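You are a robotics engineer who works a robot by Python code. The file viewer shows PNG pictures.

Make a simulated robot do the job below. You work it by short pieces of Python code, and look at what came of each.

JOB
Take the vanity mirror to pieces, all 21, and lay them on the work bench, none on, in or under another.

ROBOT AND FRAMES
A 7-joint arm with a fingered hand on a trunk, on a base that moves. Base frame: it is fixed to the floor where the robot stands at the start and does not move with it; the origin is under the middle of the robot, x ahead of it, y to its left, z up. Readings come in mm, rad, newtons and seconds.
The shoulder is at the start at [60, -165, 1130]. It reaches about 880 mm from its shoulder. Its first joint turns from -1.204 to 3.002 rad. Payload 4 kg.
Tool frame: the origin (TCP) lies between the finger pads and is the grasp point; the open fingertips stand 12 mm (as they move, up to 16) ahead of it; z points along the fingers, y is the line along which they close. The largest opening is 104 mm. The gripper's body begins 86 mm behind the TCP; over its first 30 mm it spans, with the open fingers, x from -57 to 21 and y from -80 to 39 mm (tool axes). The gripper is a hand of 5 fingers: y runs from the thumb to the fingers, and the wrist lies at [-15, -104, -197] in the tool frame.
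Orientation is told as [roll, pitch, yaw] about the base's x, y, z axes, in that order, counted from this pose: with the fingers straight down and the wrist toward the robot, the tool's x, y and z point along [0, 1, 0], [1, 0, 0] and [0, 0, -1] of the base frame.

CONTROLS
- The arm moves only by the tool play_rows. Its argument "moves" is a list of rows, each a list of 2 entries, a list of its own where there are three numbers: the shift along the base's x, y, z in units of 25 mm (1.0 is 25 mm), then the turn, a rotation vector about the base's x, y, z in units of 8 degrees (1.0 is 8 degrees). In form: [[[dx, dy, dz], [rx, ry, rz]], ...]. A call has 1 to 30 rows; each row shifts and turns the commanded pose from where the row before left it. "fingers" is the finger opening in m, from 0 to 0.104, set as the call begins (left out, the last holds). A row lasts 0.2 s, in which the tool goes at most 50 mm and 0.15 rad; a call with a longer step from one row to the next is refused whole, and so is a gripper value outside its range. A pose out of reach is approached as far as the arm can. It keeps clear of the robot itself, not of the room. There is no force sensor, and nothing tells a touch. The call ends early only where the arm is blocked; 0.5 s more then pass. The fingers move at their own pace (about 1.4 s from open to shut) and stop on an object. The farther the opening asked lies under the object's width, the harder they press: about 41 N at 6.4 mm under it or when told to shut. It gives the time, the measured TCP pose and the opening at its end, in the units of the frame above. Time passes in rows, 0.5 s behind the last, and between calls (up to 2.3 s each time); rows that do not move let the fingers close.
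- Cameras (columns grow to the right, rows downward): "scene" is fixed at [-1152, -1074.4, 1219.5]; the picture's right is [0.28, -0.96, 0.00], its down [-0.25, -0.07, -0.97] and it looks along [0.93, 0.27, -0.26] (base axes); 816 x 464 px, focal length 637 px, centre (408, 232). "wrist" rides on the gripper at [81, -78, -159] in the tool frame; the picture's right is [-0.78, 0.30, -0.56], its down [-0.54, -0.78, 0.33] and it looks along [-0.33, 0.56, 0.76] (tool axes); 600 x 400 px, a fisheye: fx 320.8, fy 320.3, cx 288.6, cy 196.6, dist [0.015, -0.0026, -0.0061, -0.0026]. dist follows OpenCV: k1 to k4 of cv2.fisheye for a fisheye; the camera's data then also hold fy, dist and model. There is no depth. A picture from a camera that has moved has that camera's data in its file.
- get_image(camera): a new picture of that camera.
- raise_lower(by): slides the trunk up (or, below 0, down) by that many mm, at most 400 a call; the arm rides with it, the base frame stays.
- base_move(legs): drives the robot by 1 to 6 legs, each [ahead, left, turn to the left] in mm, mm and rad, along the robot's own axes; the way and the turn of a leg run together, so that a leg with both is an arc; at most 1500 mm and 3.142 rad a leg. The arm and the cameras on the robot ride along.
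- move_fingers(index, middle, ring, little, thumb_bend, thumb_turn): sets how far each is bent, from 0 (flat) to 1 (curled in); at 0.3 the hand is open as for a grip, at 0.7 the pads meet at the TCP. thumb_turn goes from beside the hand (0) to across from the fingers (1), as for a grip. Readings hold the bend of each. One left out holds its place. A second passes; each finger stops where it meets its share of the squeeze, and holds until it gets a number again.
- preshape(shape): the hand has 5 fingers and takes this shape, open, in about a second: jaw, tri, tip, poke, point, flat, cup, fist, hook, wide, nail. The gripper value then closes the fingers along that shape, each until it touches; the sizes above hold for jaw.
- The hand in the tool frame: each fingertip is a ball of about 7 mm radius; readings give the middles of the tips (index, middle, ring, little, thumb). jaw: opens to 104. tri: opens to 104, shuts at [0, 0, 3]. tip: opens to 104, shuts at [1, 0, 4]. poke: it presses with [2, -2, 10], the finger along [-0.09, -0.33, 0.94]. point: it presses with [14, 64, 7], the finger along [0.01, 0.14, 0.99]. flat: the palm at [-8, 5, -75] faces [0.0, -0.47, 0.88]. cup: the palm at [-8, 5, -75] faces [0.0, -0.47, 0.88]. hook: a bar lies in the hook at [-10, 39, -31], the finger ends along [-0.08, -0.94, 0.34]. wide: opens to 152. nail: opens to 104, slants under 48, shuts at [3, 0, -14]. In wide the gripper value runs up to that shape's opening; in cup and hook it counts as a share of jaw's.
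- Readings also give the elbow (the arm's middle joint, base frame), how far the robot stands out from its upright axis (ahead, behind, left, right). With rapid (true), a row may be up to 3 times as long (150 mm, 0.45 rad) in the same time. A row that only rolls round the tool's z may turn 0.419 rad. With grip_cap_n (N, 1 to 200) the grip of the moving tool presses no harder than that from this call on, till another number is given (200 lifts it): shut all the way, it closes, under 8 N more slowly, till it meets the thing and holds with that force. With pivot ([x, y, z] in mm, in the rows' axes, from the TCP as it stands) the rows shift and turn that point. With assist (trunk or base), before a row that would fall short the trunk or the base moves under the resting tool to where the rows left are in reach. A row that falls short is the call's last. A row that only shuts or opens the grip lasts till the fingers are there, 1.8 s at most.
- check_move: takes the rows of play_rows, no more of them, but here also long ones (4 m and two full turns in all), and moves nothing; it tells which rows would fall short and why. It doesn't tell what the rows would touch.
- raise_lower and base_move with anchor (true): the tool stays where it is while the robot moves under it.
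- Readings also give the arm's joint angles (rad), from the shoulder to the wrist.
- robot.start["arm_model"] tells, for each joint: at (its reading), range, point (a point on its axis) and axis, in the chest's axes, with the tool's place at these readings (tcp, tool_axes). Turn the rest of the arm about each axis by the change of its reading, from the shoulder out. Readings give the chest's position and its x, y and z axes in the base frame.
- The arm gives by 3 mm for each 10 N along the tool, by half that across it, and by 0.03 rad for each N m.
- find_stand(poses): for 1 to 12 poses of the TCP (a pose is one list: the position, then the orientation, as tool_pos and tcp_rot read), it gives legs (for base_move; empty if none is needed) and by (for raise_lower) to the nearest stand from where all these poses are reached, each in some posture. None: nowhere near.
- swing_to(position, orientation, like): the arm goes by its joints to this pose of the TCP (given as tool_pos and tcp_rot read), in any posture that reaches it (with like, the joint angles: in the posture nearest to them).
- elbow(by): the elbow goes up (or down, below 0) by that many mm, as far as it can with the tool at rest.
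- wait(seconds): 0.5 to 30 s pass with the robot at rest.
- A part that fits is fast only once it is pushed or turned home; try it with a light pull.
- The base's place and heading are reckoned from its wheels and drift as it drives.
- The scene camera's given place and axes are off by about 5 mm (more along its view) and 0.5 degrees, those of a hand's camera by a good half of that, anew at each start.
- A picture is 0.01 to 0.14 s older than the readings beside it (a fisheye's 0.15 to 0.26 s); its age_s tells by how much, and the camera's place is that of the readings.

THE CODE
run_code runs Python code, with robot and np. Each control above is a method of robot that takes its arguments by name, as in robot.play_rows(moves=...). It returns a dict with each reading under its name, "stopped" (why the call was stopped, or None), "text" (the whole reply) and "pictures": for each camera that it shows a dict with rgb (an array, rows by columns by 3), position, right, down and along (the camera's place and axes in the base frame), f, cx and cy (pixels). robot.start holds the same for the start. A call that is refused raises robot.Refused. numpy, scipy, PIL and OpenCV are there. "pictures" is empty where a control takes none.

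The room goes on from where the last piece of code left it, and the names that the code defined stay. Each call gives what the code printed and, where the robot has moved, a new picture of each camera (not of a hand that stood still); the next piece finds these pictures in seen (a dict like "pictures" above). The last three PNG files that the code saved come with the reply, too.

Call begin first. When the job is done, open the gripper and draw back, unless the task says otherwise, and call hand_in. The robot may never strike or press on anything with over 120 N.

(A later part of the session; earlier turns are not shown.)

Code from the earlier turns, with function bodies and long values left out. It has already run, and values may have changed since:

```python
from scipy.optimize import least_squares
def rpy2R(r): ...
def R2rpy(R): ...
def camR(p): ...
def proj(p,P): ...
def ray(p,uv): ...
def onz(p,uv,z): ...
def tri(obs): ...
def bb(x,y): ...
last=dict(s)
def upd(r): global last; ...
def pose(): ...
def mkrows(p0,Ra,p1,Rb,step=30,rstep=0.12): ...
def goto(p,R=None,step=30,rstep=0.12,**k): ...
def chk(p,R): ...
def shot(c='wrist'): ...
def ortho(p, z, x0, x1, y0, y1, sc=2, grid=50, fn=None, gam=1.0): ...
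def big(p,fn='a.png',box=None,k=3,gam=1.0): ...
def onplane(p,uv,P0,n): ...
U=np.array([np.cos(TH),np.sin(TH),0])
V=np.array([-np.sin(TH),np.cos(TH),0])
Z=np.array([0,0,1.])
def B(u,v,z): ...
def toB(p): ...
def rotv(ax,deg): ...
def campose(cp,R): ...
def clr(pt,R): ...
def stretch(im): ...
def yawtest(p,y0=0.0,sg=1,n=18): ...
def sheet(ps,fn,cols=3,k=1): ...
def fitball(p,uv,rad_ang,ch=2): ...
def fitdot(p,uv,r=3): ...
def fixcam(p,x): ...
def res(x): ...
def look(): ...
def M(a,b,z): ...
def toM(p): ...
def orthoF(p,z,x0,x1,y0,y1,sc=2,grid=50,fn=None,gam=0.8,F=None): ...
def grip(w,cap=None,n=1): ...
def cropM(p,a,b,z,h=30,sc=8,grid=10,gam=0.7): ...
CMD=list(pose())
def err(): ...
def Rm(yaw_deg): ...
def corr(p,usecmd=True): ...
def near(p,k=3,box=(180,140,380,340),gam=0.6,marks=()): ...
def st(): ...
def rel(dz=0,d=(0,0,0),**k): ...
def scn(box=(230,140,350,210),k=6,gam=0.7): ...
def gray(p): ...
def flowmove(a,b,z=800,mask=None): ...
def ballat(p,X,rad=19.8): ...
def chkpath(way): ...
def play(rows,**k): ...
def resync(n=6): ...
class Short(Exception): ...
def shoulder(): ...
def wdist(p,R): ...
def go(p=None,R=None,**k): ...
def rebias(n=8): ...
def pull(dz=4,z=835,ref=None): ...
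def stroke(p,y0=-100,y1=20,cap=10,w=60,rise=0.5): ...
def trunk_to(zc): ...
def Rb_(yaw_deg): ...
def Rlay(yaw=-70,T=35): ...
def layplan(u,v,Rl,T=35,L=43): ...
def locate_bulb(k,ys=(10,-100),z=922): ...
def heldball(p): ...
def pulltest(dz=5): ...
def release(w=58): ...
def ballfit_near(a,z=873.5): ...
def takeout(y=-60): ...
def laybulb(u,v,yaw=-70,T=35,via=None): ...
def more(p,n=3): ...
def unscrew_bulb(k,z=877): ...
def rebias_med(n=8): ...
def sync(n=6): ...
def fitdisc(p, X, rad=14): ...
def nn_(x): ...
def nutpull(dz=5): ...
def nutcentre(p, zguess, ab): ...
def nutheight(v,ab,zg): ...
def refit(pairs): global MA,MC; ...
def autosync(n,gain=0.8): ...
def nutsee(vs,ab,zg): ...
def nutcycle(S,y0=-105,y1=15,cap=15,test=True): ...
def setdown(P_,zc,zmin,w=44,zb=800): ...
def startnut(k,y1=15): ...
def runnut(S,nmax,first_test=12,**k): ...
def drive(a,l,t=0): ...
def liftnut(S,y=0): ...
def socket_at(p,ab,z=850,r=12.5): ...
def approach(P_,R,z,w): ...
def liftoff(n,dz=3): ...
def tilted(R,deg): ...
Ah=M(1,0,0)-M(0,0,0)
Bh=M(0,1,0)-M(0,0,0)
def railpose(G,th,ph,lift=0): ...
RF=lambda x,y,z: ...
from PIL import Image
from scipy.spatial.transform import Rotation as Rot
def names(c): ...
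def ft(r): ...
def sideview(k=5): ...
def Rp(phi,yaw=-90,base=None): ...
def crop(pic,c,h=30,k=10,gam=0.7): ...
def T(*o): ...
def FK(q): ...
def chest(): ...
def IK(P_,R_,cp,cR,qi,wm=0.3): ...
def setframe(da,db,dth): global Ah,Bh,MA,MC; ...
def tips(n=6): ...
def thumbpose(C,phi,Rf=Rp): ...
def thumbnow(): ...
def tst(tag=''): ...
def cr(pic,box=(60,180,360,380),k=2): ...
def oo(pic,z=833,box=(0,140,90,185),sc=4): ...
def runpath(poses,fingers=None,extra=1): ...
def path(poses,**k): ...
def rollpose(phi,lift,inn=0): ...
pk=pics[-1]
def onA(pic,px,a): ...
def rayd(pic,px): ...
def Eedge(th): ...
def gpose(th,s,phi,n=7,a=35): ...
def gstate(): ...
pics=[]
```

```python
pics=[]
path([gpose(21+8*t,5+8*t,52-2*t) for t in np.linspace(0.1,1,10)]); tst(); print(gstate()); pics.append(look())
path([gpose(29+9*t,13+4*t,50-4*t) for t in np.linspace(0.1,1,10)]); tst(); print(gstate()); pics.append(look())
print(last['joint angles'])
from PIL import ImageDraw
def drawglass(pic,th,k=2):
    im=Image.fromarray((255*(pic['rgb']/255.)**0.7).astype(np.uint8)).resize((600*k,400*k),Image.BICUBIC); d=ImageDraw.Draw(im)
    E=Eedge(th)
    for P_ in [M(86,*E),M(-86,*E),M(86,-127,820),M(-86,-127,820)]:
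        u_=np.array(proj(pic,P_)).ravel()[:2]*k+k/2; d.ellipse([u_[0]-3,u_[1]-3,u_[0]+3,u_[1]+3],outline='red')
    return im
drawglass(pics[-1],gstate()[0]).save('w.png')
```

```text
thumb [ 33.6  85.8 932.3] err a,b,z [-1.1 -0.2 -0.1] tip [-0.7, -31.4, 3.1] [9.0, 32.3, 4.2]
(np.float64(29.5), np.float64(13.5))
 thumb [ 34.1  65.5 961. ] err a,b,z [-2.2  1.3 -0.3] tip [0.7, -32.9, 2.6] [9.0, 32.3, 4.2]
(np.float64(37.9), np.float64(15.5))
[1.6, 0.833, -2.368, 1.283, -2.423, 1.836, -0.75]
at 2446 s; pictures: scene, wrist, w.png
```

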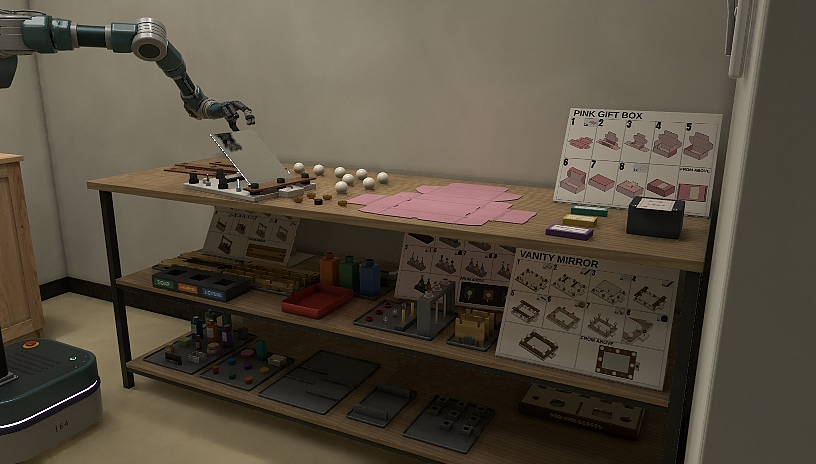

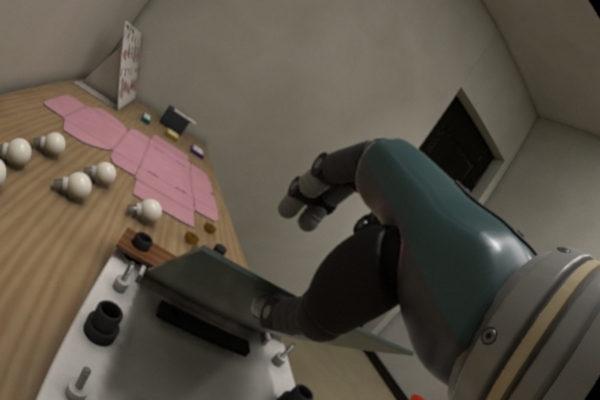

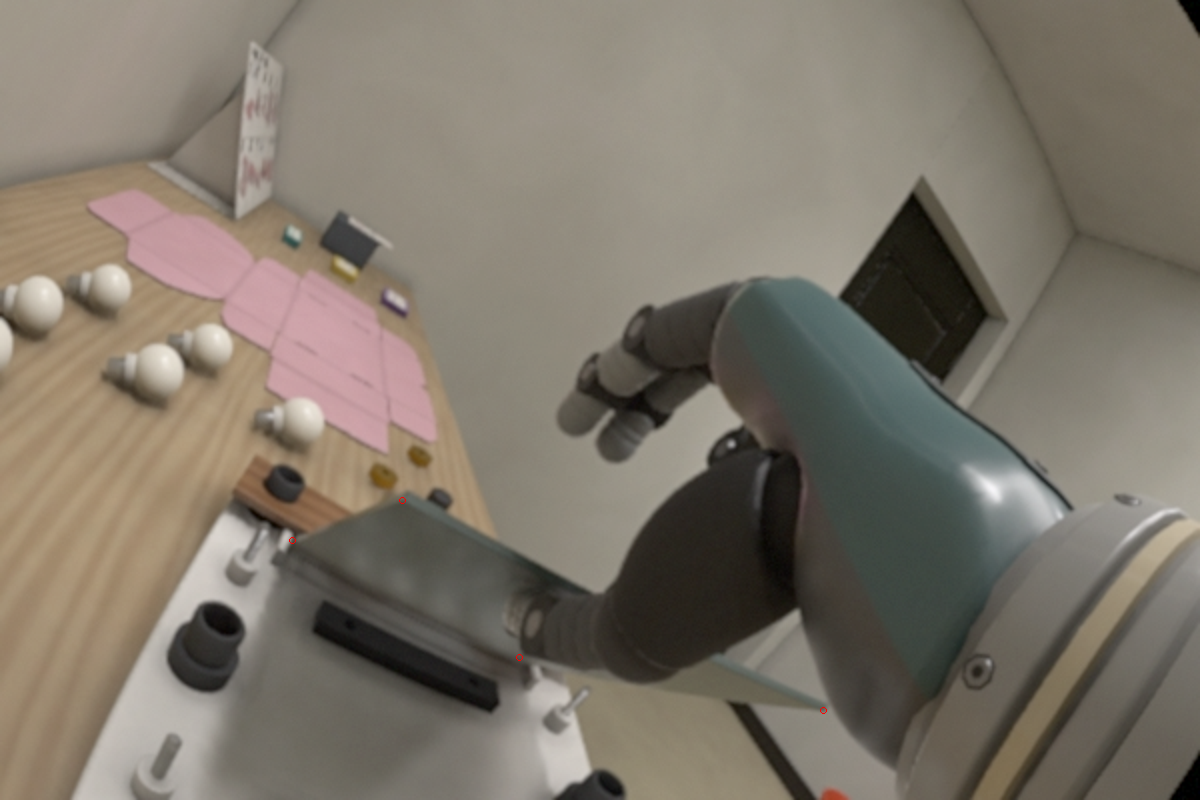

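```python
hold=[[[0,0,0],[0,0,0]]]
for w_ in (0.036,0.022,0.011):
    r=robot.play_rows(moves=hold*4,fingers=w_,grip_cap_n=12); upd(r); tst(w_); print(r['opening'],r['fingertips'][1],gstate())
pa=look()
drawglass(pa,gstate()[0]).save('w.png')
```

```text
0.036 thumb [ 33.6  62.6 963.1] err a,b,z [-1.9  1.3  0.2] tip [0.0, -29.8, 3.5] [9.0, 25.0, 4.0]
37.3 [-8.7, 25.8, 3.4] (np.float64(38.7), np.float64(16.6))
0.022 thumb [ 34.1  58.6 967.3] err a,b,z [-1.9  1.3  0.1] tip [0.5, -23.9, 3.3] [7.8, 17.7, 5.1]
21.0 [-8.7, 18.2, 3.4] (np.float64(40.1), np.float64(17.1))
0.011 thumb [ 34.2  48.5 979. ] err a,b,z [-1.8  1.3  0.1] tip [0.5, -8.5, 2.5] [8.5, 8.0, 3.0]
7.2 [-8.9, 10.4, 4.8] (np.float64(43.9), np.float64(17.3))
at 2453 s; pictures: scene, wrist, w.png
```

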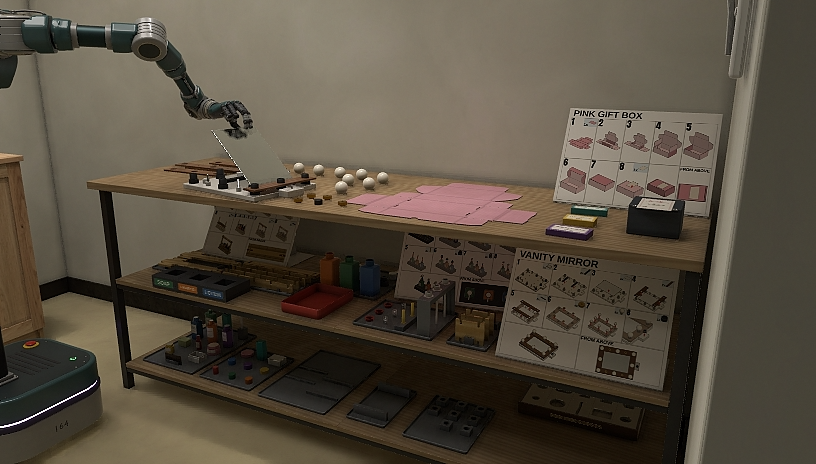

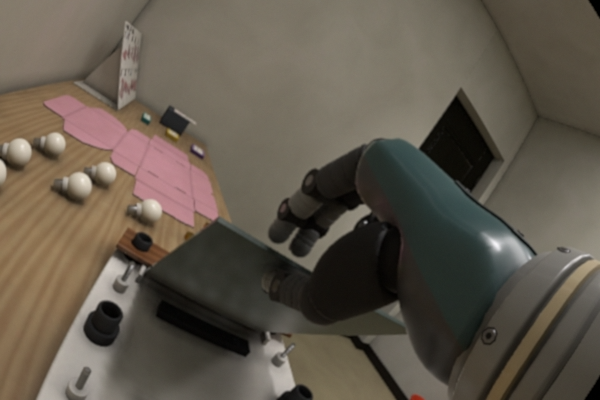

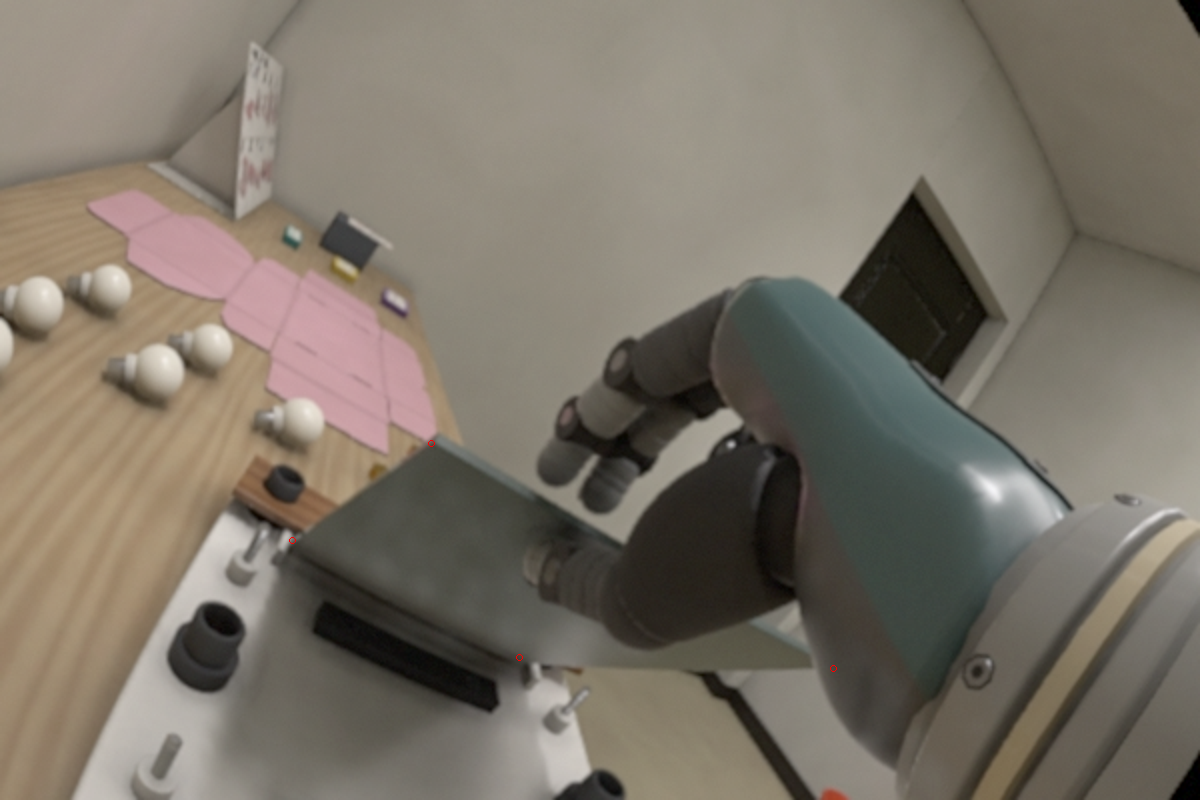

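```python
r=robot.play_rows(moves=hold*5,fingers=0.0,grip_cap_n=35); upd(r); tst(); print(r['opening'],r['fingertips'],r['bend'],gstate())
r=robot.wait(seconds=1); upd(r); tst(); print(r['opening'],r['fingertips'],r['bend'],gstate())
pa=look()
drawglass(pa,gstate()[0]).save('w.png')
```

```text
thumb [ 32.8  47.6 979.6] err a,b,z [-2.3 -0.1 -0.6] tip [-0.4, -7.9, 1.2] [8.6, 2.6, 2.7]
1.7 [[8.6, 2.6, 2.7], [-8.4, 3.5, 1.1], [-25.2, -6.9, -64.6], [-35.3, -7.2, -70.7], [-0.4, -7.9, 1.2]] [0.71, 0.71, 1.0, 1.0, 0.67, 1.0] (np.float64(44.1), np.float64(17.6))
 thumb [ 32.9  47.6 979.7] err a,b,z [-2.2 -0.1 -0.5] tip [-0.4, -7.9, 1.2] [8.6, 2.6, 2.7]
1.7 [[8.6, 2.6, 2.7], [-8.4, 3.5, 1.1], [-25.1, -4.7, -65.9], [-37.3, -6.3, -69.1], [-0.4, -7.9, 1.2]] [0.71, 0.71, 1.0, 1.0, 0.67, 1.0] (np.float64(44.1), np.float64(17.5))
at 2457 s; pictures: scene, wrist, w.png
```

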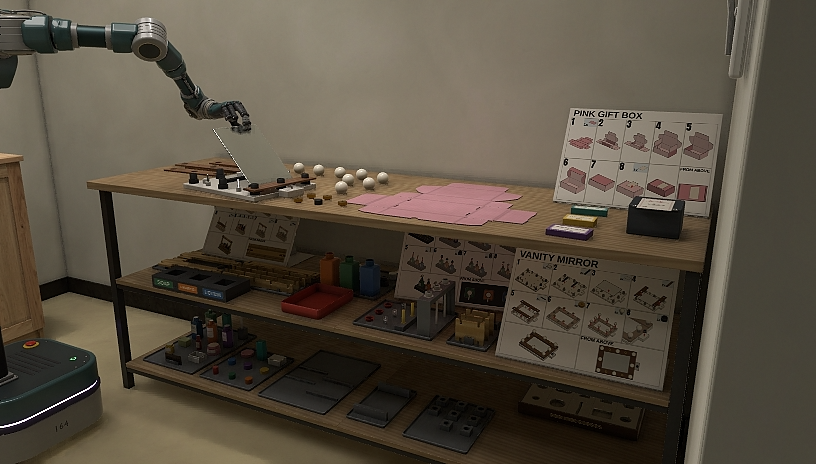

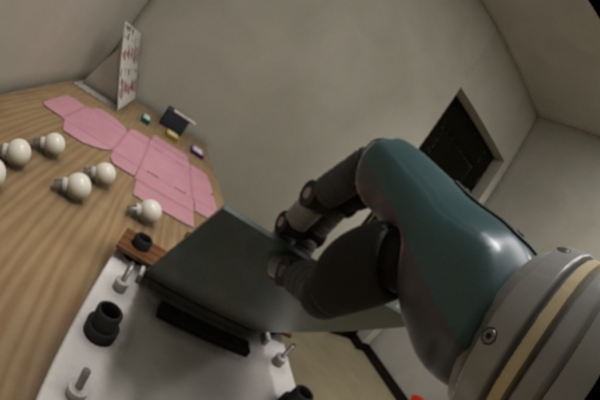

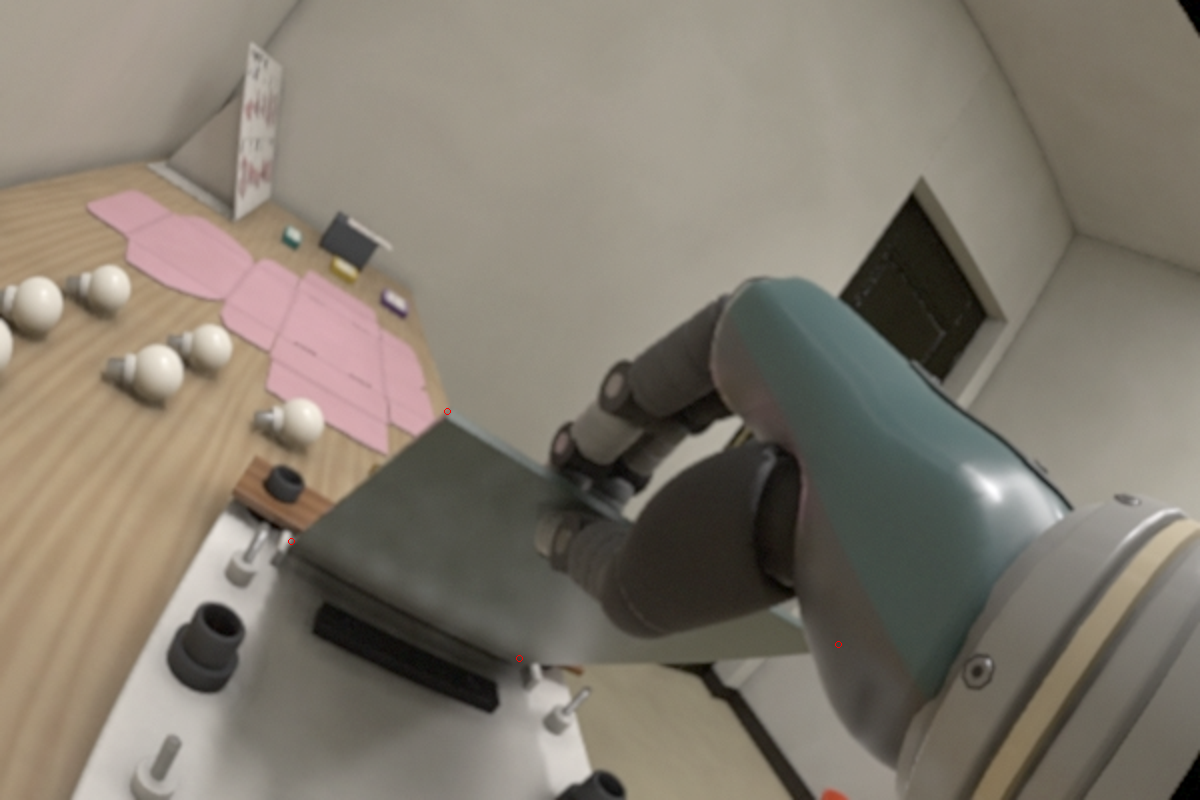

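```python
P44,R44=CMD[0].copy(),CMD[1].copy(); piv0=M(35,-127,820)
def upr(th,db=0,dz=0):
    Q=rotv(Ah,th-44.1)
    return piv0+Bh*db+Z*dz+Q@(P44-piv0), Q@R44
print(upr(90)[1].round(2),toM(upr(90)[0]))
def sl(th): return (24*max(0,th-50)/40, 2.5*min(1,max(0,th-50)/10))
pics=[]
path([upr(th,*sl(th)) for th in np.linspace(45,62,16)]); tst(); print(last['opening']); pics.append(look())
Image.fromarray(cr(pics[-1],box=(60,150,460,400),k=3)).save('w.png')
```

```text
[[ 0.94 -0.34 -0.  ]
 [-0.34 -0.94 -0.  ]
 [ 0.    0.   -1.  ]] [  35.5  -128.35 1058.17]
 thumb [  34.1   -1.  1030.1] err a,b,z [-1.   1.8  1.5] tip [-0.4, -7.9, 1.2] [8.6, 2.6, 2.7]
1.2
at 2461 s; pictures: scene, wrist, w.png
```

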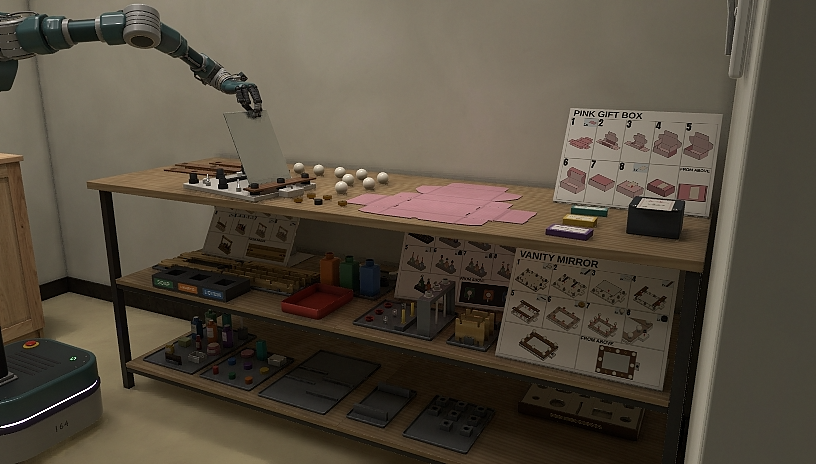

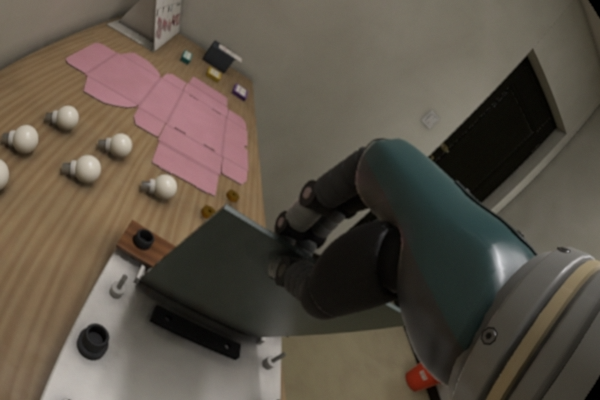

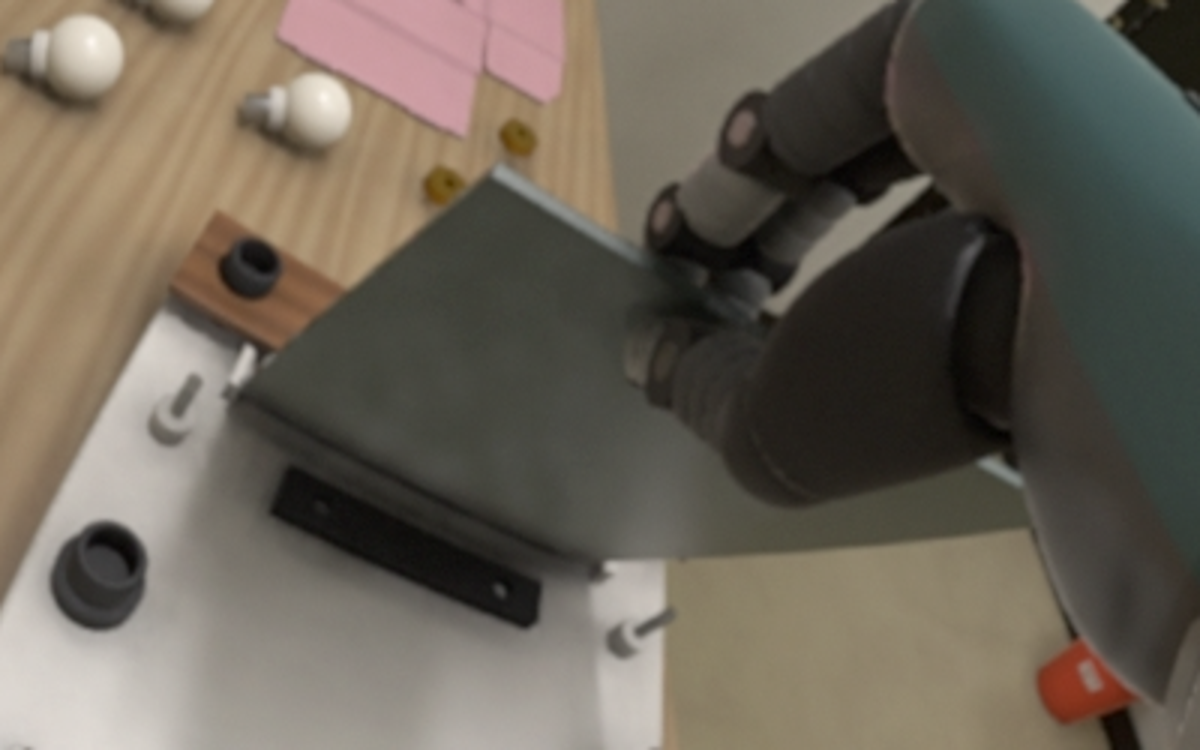

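```python
path([upr(th,*sl(th)) for th in np.linspace(63.3,90,22)]); tst(); print(last['opening']); pics.append(look())
rel(dz=8,step=2); tst(); pics.append(look())
print(last['joint angles'])
Image.fromarray(np.hstack([cr(p_,box=(60,150,460,400),k=2) for p_ in pics[-2:]])).save('w.png')
scn((180,70,340,210),6,0.6).save('s.png') if isinstance(scn((180,70,340,210),6,0.6),Image.Image) else Image.fromarray(scn((180,70,340,210),6,0.6)).save('s.png')
```

```text
thumb [  35.3  -96.1 1059. ] err a,b,z [ 0.2  0.4 -0.5] tip [-0.4, -7.9, 1.2] [8.6, 2.6, 2.7]
0.5
 thumb [  35.1  -96.3 1068.5] err a,b,z [-0.   0.2  1. ] tip [-0.4, -7.9, 1.2] [8.6, 2.6, 2.7]
[1.88, 1.176, -2.068, 0.864, -1.991, 1.386, -1.677]
at 2468 s; pictures: scene, wrist, w.png, s.png
```

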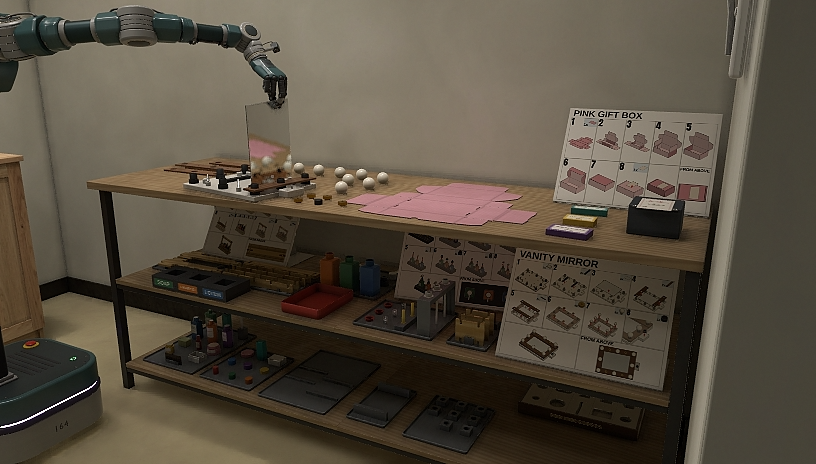

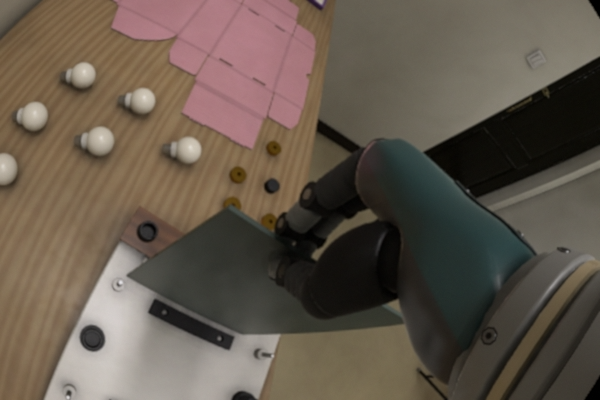

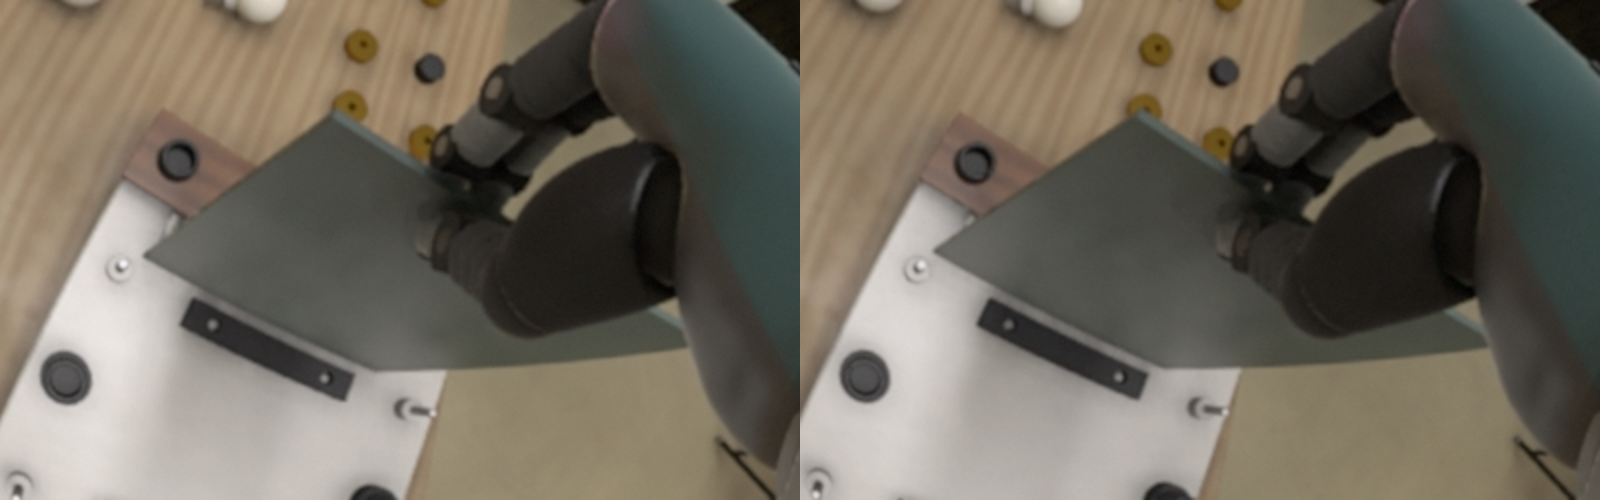

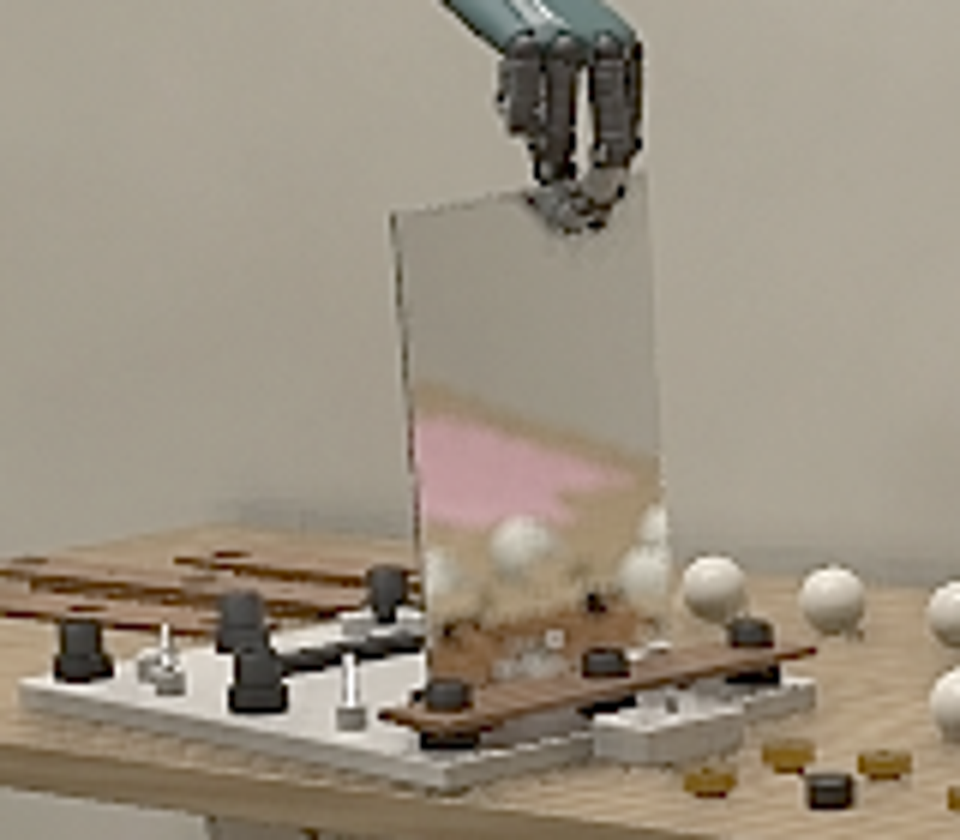

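```python
def toolpt(pic,px,y=-4,PR=None):
    P_,R_=PR or pic['PR']; o_=np.array(pic['position']); d=np.array(ray(pic,px))
    ol=R_.T@(o_-P_); dl=R_.T@d; t=(y-ol[1])/dl[1]; return (ol+t*dl).round(1)
def lk():
    p_=look(); p_['PR']=pose(); return p_
pics=[lk()]
for i in range(3):
    rel(dz=8,step=2); tst(); pics.append(lk())
Image.fromarray(np.vstack([np.hstack([cr(p_,box=(80,170,420,350),k=3) for p_ in pics[j:j+2]]) for j in (0,2)])).save('w.png')
```

```text
thumb [  34.1  -97.7 1075.8] err a,b,z [-1.  -1.2  0.3] tip [-0.4, -7.9, 1.2] [8.6, 2.6, 2.7]
 thumb [  34.7  -94.  1082.3] err a,b,z [-0.9  0.7 -0.1] tip [0.1, -9.6, 2.3] [7.5, 1.8, 2.2]
 thumb [  34.8  -95.3 1088.9] err a,b,z [-0.8 -0.5 -1.5] tip [0.1, -9.6, 2.3] [7.5, 1.8, 2.2]
at 2474 s; pictures: scene, wrist
```

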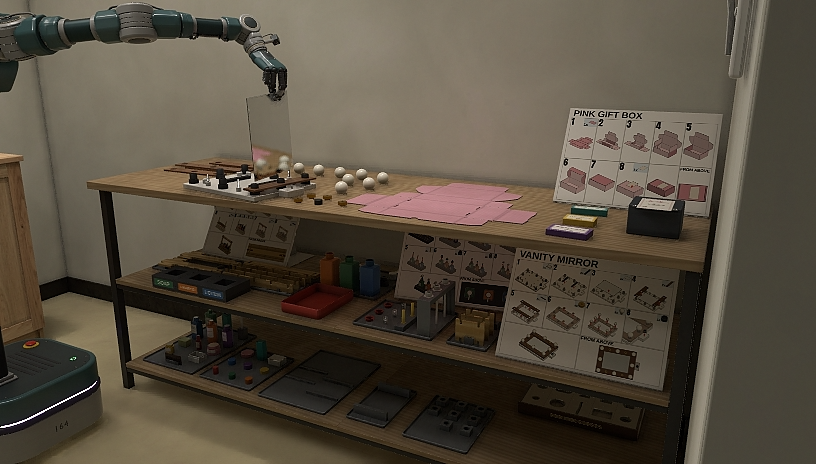

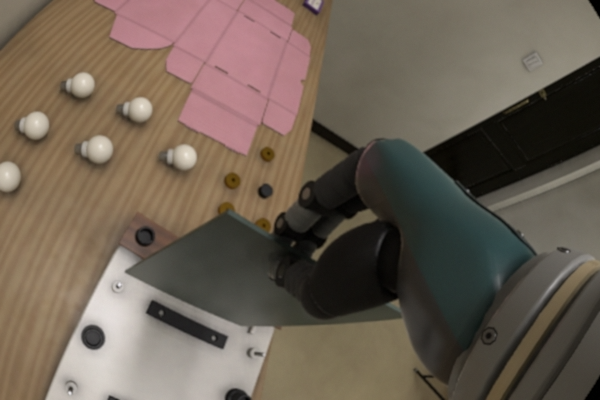

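```python
Image.fromarray(np.vstack([np.hstack([cr(p_,box=(110,190,420,340),k=3) for p_ in pics[j:j+2]]) for j in (0,2)])).save('w2.png')
print(toolpt(pa if 'PR' in pa else dict(pa,PR=(P44,R44)),(223.5,208)))
```

```text
[ 50.3  -4.  -18.4]
at 2474 s; pictures: w2.png
```

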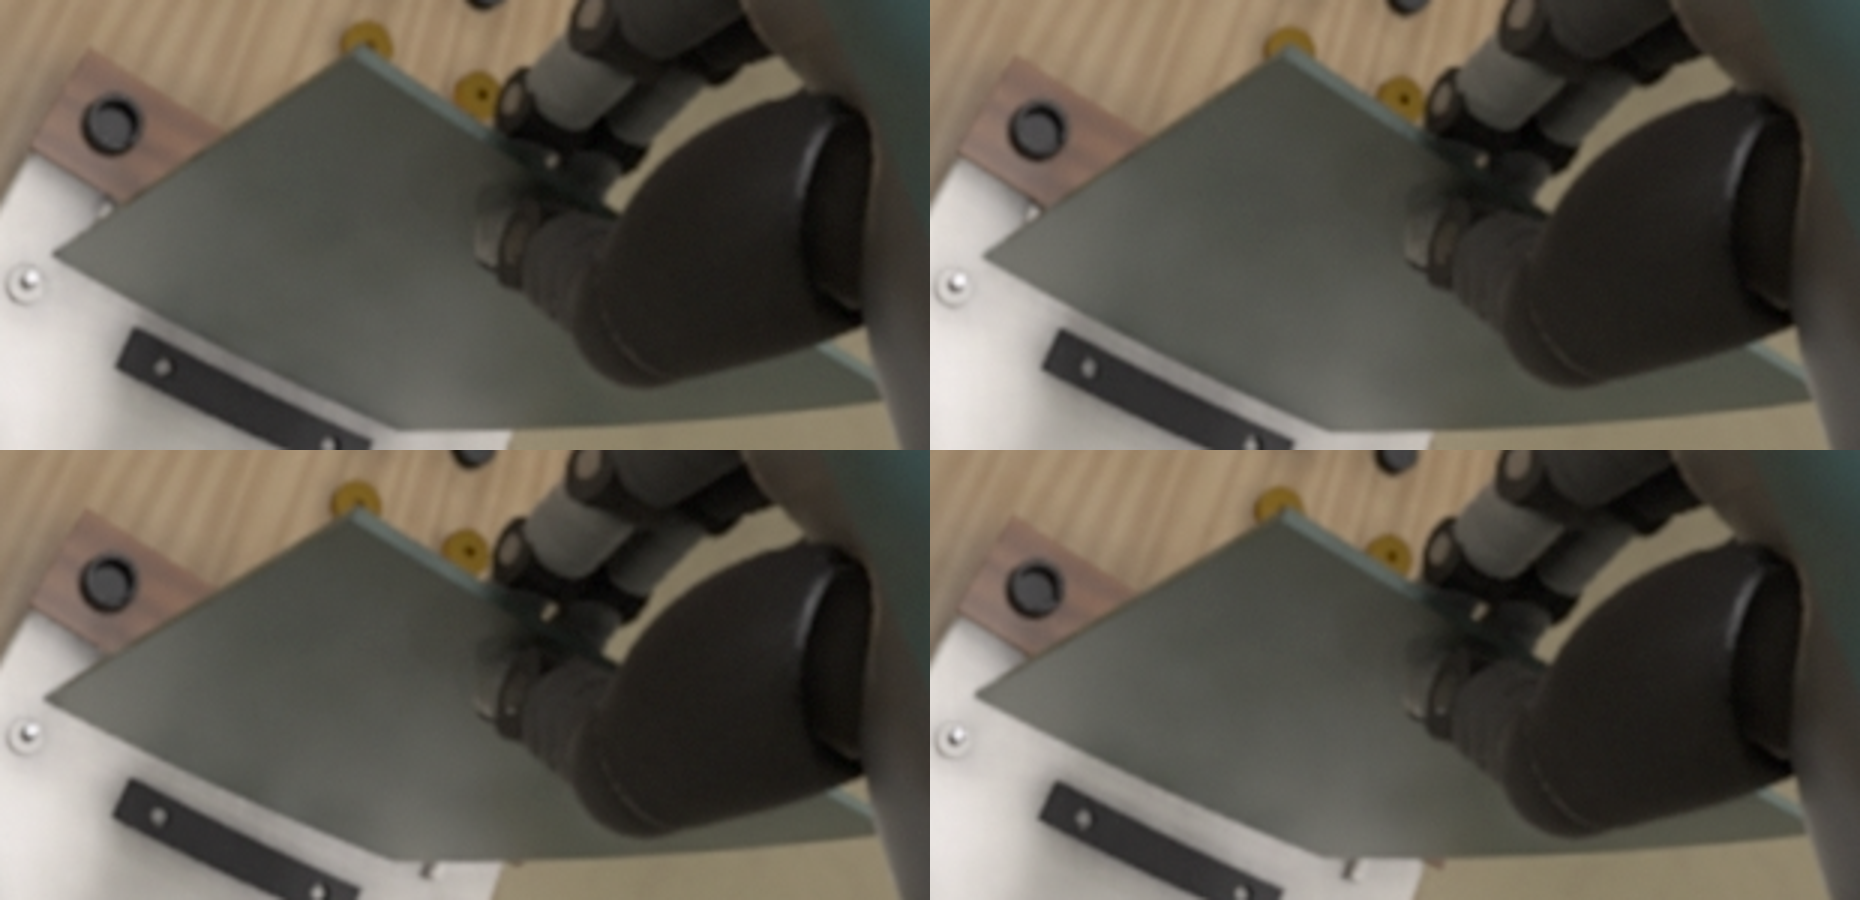

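```python
def fitglass(pic,tf,lf,ln,edgepx=None):
    P_,R_=pic['PR']
    def cs(x_):
        Q=Rot.from_rotvec(x_[:3]).as_matrix(); o_=np.array([x_[3],x_[4],x_[5]])
        return [o_+Q@np.array(v_) for v_ in ([0,0,0],[0,0,254],[-171,0,254],[-171,0,0])],Q
    def fn(x_):
        c_,Q=cs(x_); r_=[]
        for cc,px in zip(c_,(tf,lf,ln)): r_+=list(np.array(proj(pic,P_+R_@cc)).ravel()[:2]-px)
        r_.append(((np.array([0,-4,2])-c_[0])@Q[:,1])*1.0)
        return r_
    o=least_squares(fn,[0,0,0,50,-4,-17]); c_,Q=cs(o.x)
    pin=Q.T@(np.array([0,-4,2])-c_[0])
    print('rot',np.degrees(o.x[:3]).round(1),'pinch in glass',pin.round(1),'res',np.abs(o.fun).max().round(1),'low z',[round((P_+R_@cc)[2],1) for cc in c_[1:3]])
    return c_
fitglass(pics[0],(228.3,207.7),(127.3,274.7),(242.3,333.3))
gc=fitglass(pics[3],(227.7,211.7),(125,271.3),(240.7,325.7))
r=robot.wait(seconds=4); upd(r); pn=lk()
Image.fromarray(np.hstack([cr(p_,box=(110,190,420,340),k=3) for p_ in (pics[3],pn)])).save('w2.png')
print(r['fingertips'],r['opening'])
```

```text
rot [ 3.4  4.2 -1. ] pinch in glass [-50.9   0.   18.7] res 0.1 low z [np.float64(837.0), np.float64(824.5)]
rot [ 2.2  5.4 -3.4] pinch in glass [-51.6   0.1  19.5] res 0.1 low z [np.float64(860.7), np.float64(844.6)]
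[[7.5, 2.1, 2.2], [-8.8, 2.6, 2.1], [-25.1, -4.7, -65.9], [-37.3, -6.3, -69.1], [0.1, -9.6, 2.3]] 0.0
at 2478 s; pictures: scene, wrist, w2.png
```

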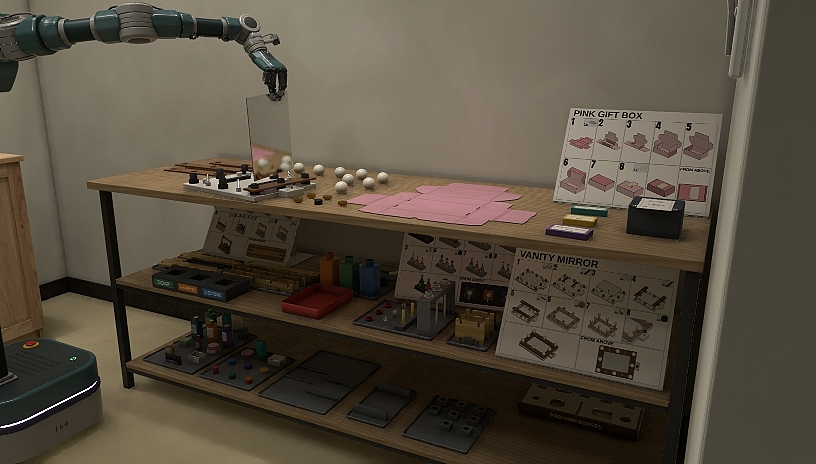

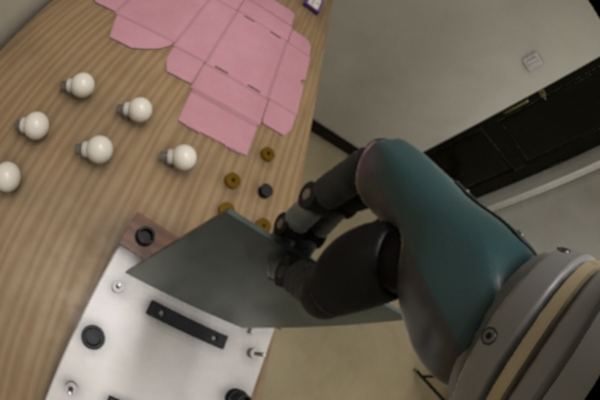

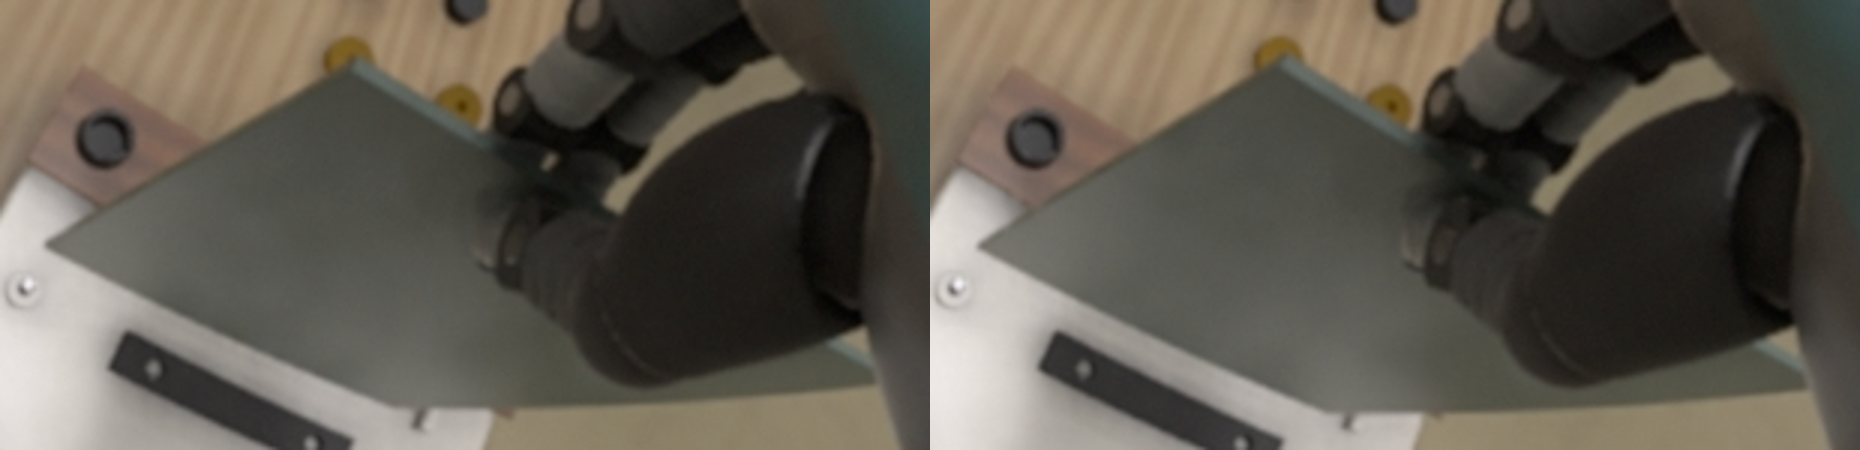

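```python
def smooth(P1,R1,vmax=14,rmax=2.0,**k):
    P0,Ra=CMD[0].copy(),CMD[1].copy(); rv=Rot.from_matrix(R1@Ra.T).as_rotvec()
    n=int(max(4,np.ceil(1.57*np.linalg.norm(P1-P0)/vmax),np.ceil(1.57*np.degrees(np.linalg.norm(rv))/rmax)))
    n=min(n,30)
    ts=(1-np.cos(np.pi*np.arange(1,n+1)/n))/2
    return path([(P0+t*(P1-P0),Rot.from_rotvec(rv*t).as_matrix()@Ra) for t in ts],**k)
smooth(CMD[0]+Z*38,CMD[1],vmax=5); tst()
pics=[lk()]
zc=CMD[0][2]
smooth(B(650,230,zc),rotv(Z,4)@CMD[1],vmax=14); tst(); pics.append(lk())
smooth(B(640,458,zc),Rb_(-90),vmax=14); tst(); pics.append(lk())
print(last['joint angles'])
Image.fromarray(np.hstack([cr(p_,box=(110,190,420,340),k=2) for p_ in pics])).save('w2.png')
```

```text
thumb [  32.9  -95.7 1128.1] err a,b,z [-2.7 -0.9 -0.3] tip [0.1, -9.6, 2.3] [7.5, 2.1, 2.2]
 thumb [  -7.4  136.3 1129.4] err a,b,z [-2.8  0.5  0.9] tip [0.1, -9.6, 2.3] [7.5, 2.1, 2.2]
 thumb [ -46.5  358.8 1127.9] err a,b,z [-0.5 -0.5  0. ] tip [0.9, -8.7, 2.8] [8.4, 1.9, 2.0]
[2.183, 0.761, -2.149, 1.895, -1.55, 1.866, -0.599]
at 2495 s; pictures: scene, wrist, w2.png
```

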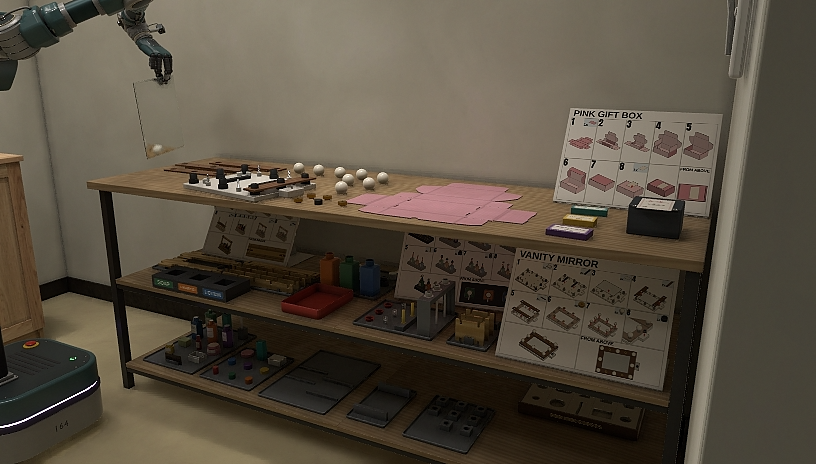

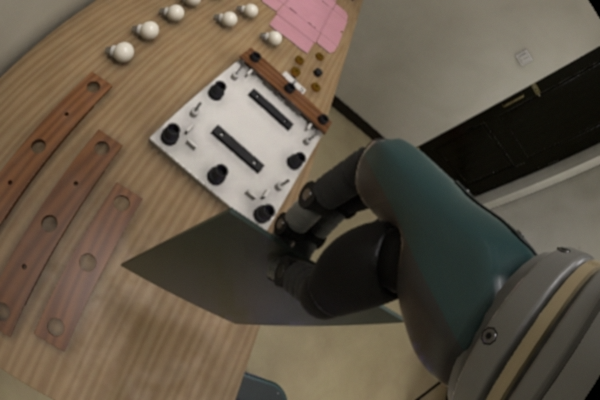

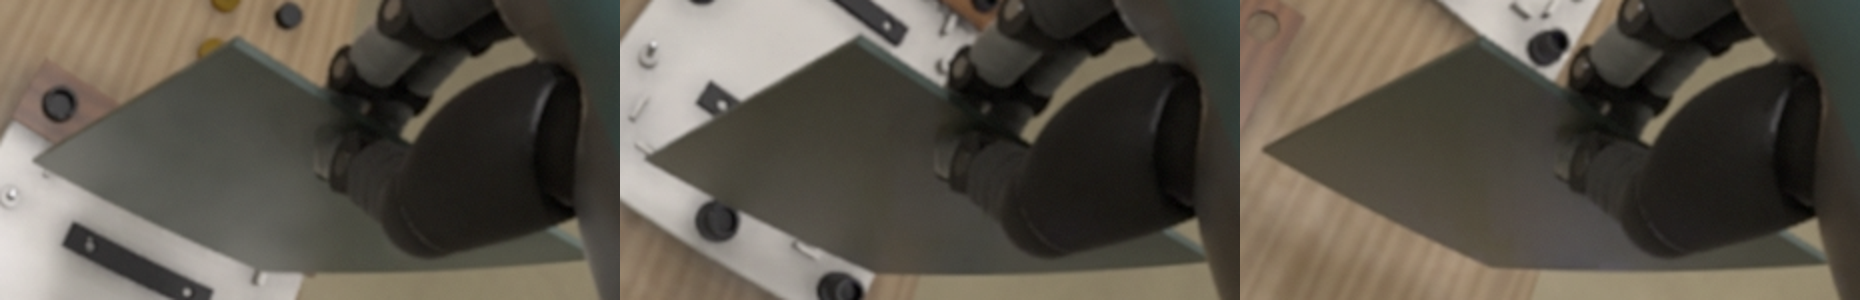

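```python
gc=fitglass(pics[-1],(110+(1480-1240)/2,190+40/2),(110+(1262-1240)/2,190+150/2),(110+(1492-1240)/2,190+267/2))
smooth(B(640,470,1062),Rb_(-90),vmax=7); tst()
cp,cR=chest(); qn=np.array(last['joint angles']); print(cp, toB(cp))
def layp(th,phi,v0=470,r_=237):
    t=np.radians(th); return B(640,v0+r_*np.cos(t),800+r_*np.sin(t)), Rp(phi,-90,Rb_)
for dz_,dv,du in ((0,250,0),(40,250,-40),(60,280,-60),(0,280,-60),(0,200,-60)):
    print('dz',dz_,'dv',dv,'du',du); qi=np.array([1.6,0.9,-2.1,1.3,-2.1,1.6,-0.9])
    for th,phi in ((90,0),(70,20),(48,38),(25,40),(0,40),(-8,40)):
        q,e,m,el=IK(*layp(th,phi),cp+Z*dz_+V*dv+U*du,cR,qi); qi=q
        print('  ',th,q.round(2),round(e,1),round(m,2),el.round())
```

```text
rot [ 1.6  7.1 -2.6] pinch in glass [-52.    0.4  19. ] res 0.5 low z [np.float64(901.8), np.float64(881.1)]
 thumb [ -50.   371.3 1060.1] err a,b,z [-1.5  0.2 -0.6] tip [0.2, -8.7, 1.3] [8.4, 1.9, 2.0]
[ 290.1  652.1 1260.1] [ 150.62  697.64 1260.1 ]
dz 0 dv 250 du 0
   90 [ 1.94  1.27 -2.1   1.7  -2.07  1.66 -1.13] 0.0 0.35 [ 328.  467. 1292.]
   70 [ 1.87  0.97 -2.24  1.85 -2.16  1.9  -0.7 ] 0.0 0.11 [ 415.  517. 1309.]
   48 [ 1.75  0.5  -2.45  1.73 -1.97  2.01 -0.32] 0.0 0.0 [ 515.  638. 1297.]
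   25 [ 1.53  0.29 -2.44  1.5  -1.91  2.   -0.23] 0.0 0.01 [ 540.  704. 1230.]
   0 [ 1.22  0.2  -2.33  1.16 -2.08  1.98 -0.29] 0.0 0.03 [ 522.  737. 1131.]
   -8 [ 1.11  0.18 -2.26  1.02 -2.18  1.95 -0.35] 0.0 0.06 [ 507.  744. 1098.]
dz 40 dv 250 du -40
   90 [ 1.79  1.14 -2.07  1.52 -2.06  1.54 -1.11] 0.0 0.46 [ 331.  485. 1325.]
   70 [ 1.74  0.86 -2.2   1.65 -2.18  1.81 -0.72] 0.0 0.2 [ 406.  540. 1326.]
   48 [ 1.58  0.47 -2.35  1.49 -2.09  1.99 -0.44] 0.0 0.02 [ 482.  649. 1288.]
   25 [ 1.36  0.26 -2.33  1.22 -2.08  1.98 -0.4 ] 0.0 0.03 [ 493.  716. 1218.]
   0 [ 1.04  0.1  -2.19  0.74 -2.29  1.88 -0.52] 0.0 0.12 [ 458.  772. 1118.]
   -8 [ 0.92  0.01 -2.13  0.47 -2.38  1.78 -0.61] 0.0 0.22 [ 433.  803. 1084.]
dz 60 dv 280 du -60
   90 [ 1.71  1.1  -2.04  1.36 -2.06  1.45 -1.19] 0.0 0.52 [ 325.  522. 1334.]
   70 [ 1.65  0.87 -2.15  1.52 -2.24  1.73 -0.8 ] 0.0 0.28 [ 386.  569. 1328.]
   48 [ 1.49  0.51 -2.27  1.36 -2.23  1.94 -0.55] 0.0 0.06 [ 454.  666. 1282.]
   25 [ 1.28  0.3  -2.25  1.08 -2.22  1.93 -0.51] 0.0 0.08 [ 463.  735. 1212.]
   0 [ 0.95  0.05 -2.13  0.45 -2.39  1.74 -0.66] 0.0 0.27 [ 420.  820. 1112.]
   -8 [ 0.83 -0.08 -2.2   0.12 -2.34  1.56 -0.73] 8.7 0.09 [ 390.  863. 1083.]
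dz 0 dv 280 du -60
   90 [ 1.86  1.11 -2.07  1.39 -2.03  1.54 -1.26] 0.0 0.46 [ 316.  519. 1298.]
   70 [ 1.81  0.9  -2.18  1.58 -2.19  1.79 -0.86] 0.0 0.21 [ 375.  562. 1301.]
   48 [ 1.65  0.54 -2.32  1.49 -2.15  1.98 -0.57] 0.0 0.02 [ 451.  655. 1270.]
   25 [ 1.45  0.34 -2.32  1.27 -2.11  1.98 -0.48] 0.0 0.03 [ 473.  719. 1208.]
   0 [ 1.16  0.2  -2.21  0.89 -2.26  1.9  -0.54] 0.0 0.11 [ 454.  768. 1113.]
   -8 [ 1.05  0.14 -2.15  0.7  -2.35  1.83 -0.59] 0.0 0.17 [ 438.  787. 1080.]
dz 0 dv 200 du -60
   90 [ 1.89  1.03 -2.11  1.54 -1.97  1.63 -1.06] 0.0 0.37 [ 337.  455. 1310.]
   70 [ 1.85  0.71 -2.25  1.62 -2.02  1.84 -0.69] 0.0 0.16 [ 413.  527. 1321.]
   48 [ 1.69  0.32 -2.4   1.45 -1.92  1.99 -0.46] 0.0 0.02 [ 478.  646. 1283.]
   25 [ 1.46  0.13 -2.37  1.18 -1.94  2.01 -0.43] 0.0 0.0 [ 486.  708. 1207.]
   0 [ 1.12  0.01 -2.2   0.72 -2.22  1.95 -0.56] 0.0 0.05 [ 450.  753. 1099.]
   -8 [ 0.99 -0.07 -2.12  0.47 -2.36  1.87 -0.65] 0.0 0.14 [ 425.  779. 1064.]
at 2498 s; pictures: scene, wrist
```

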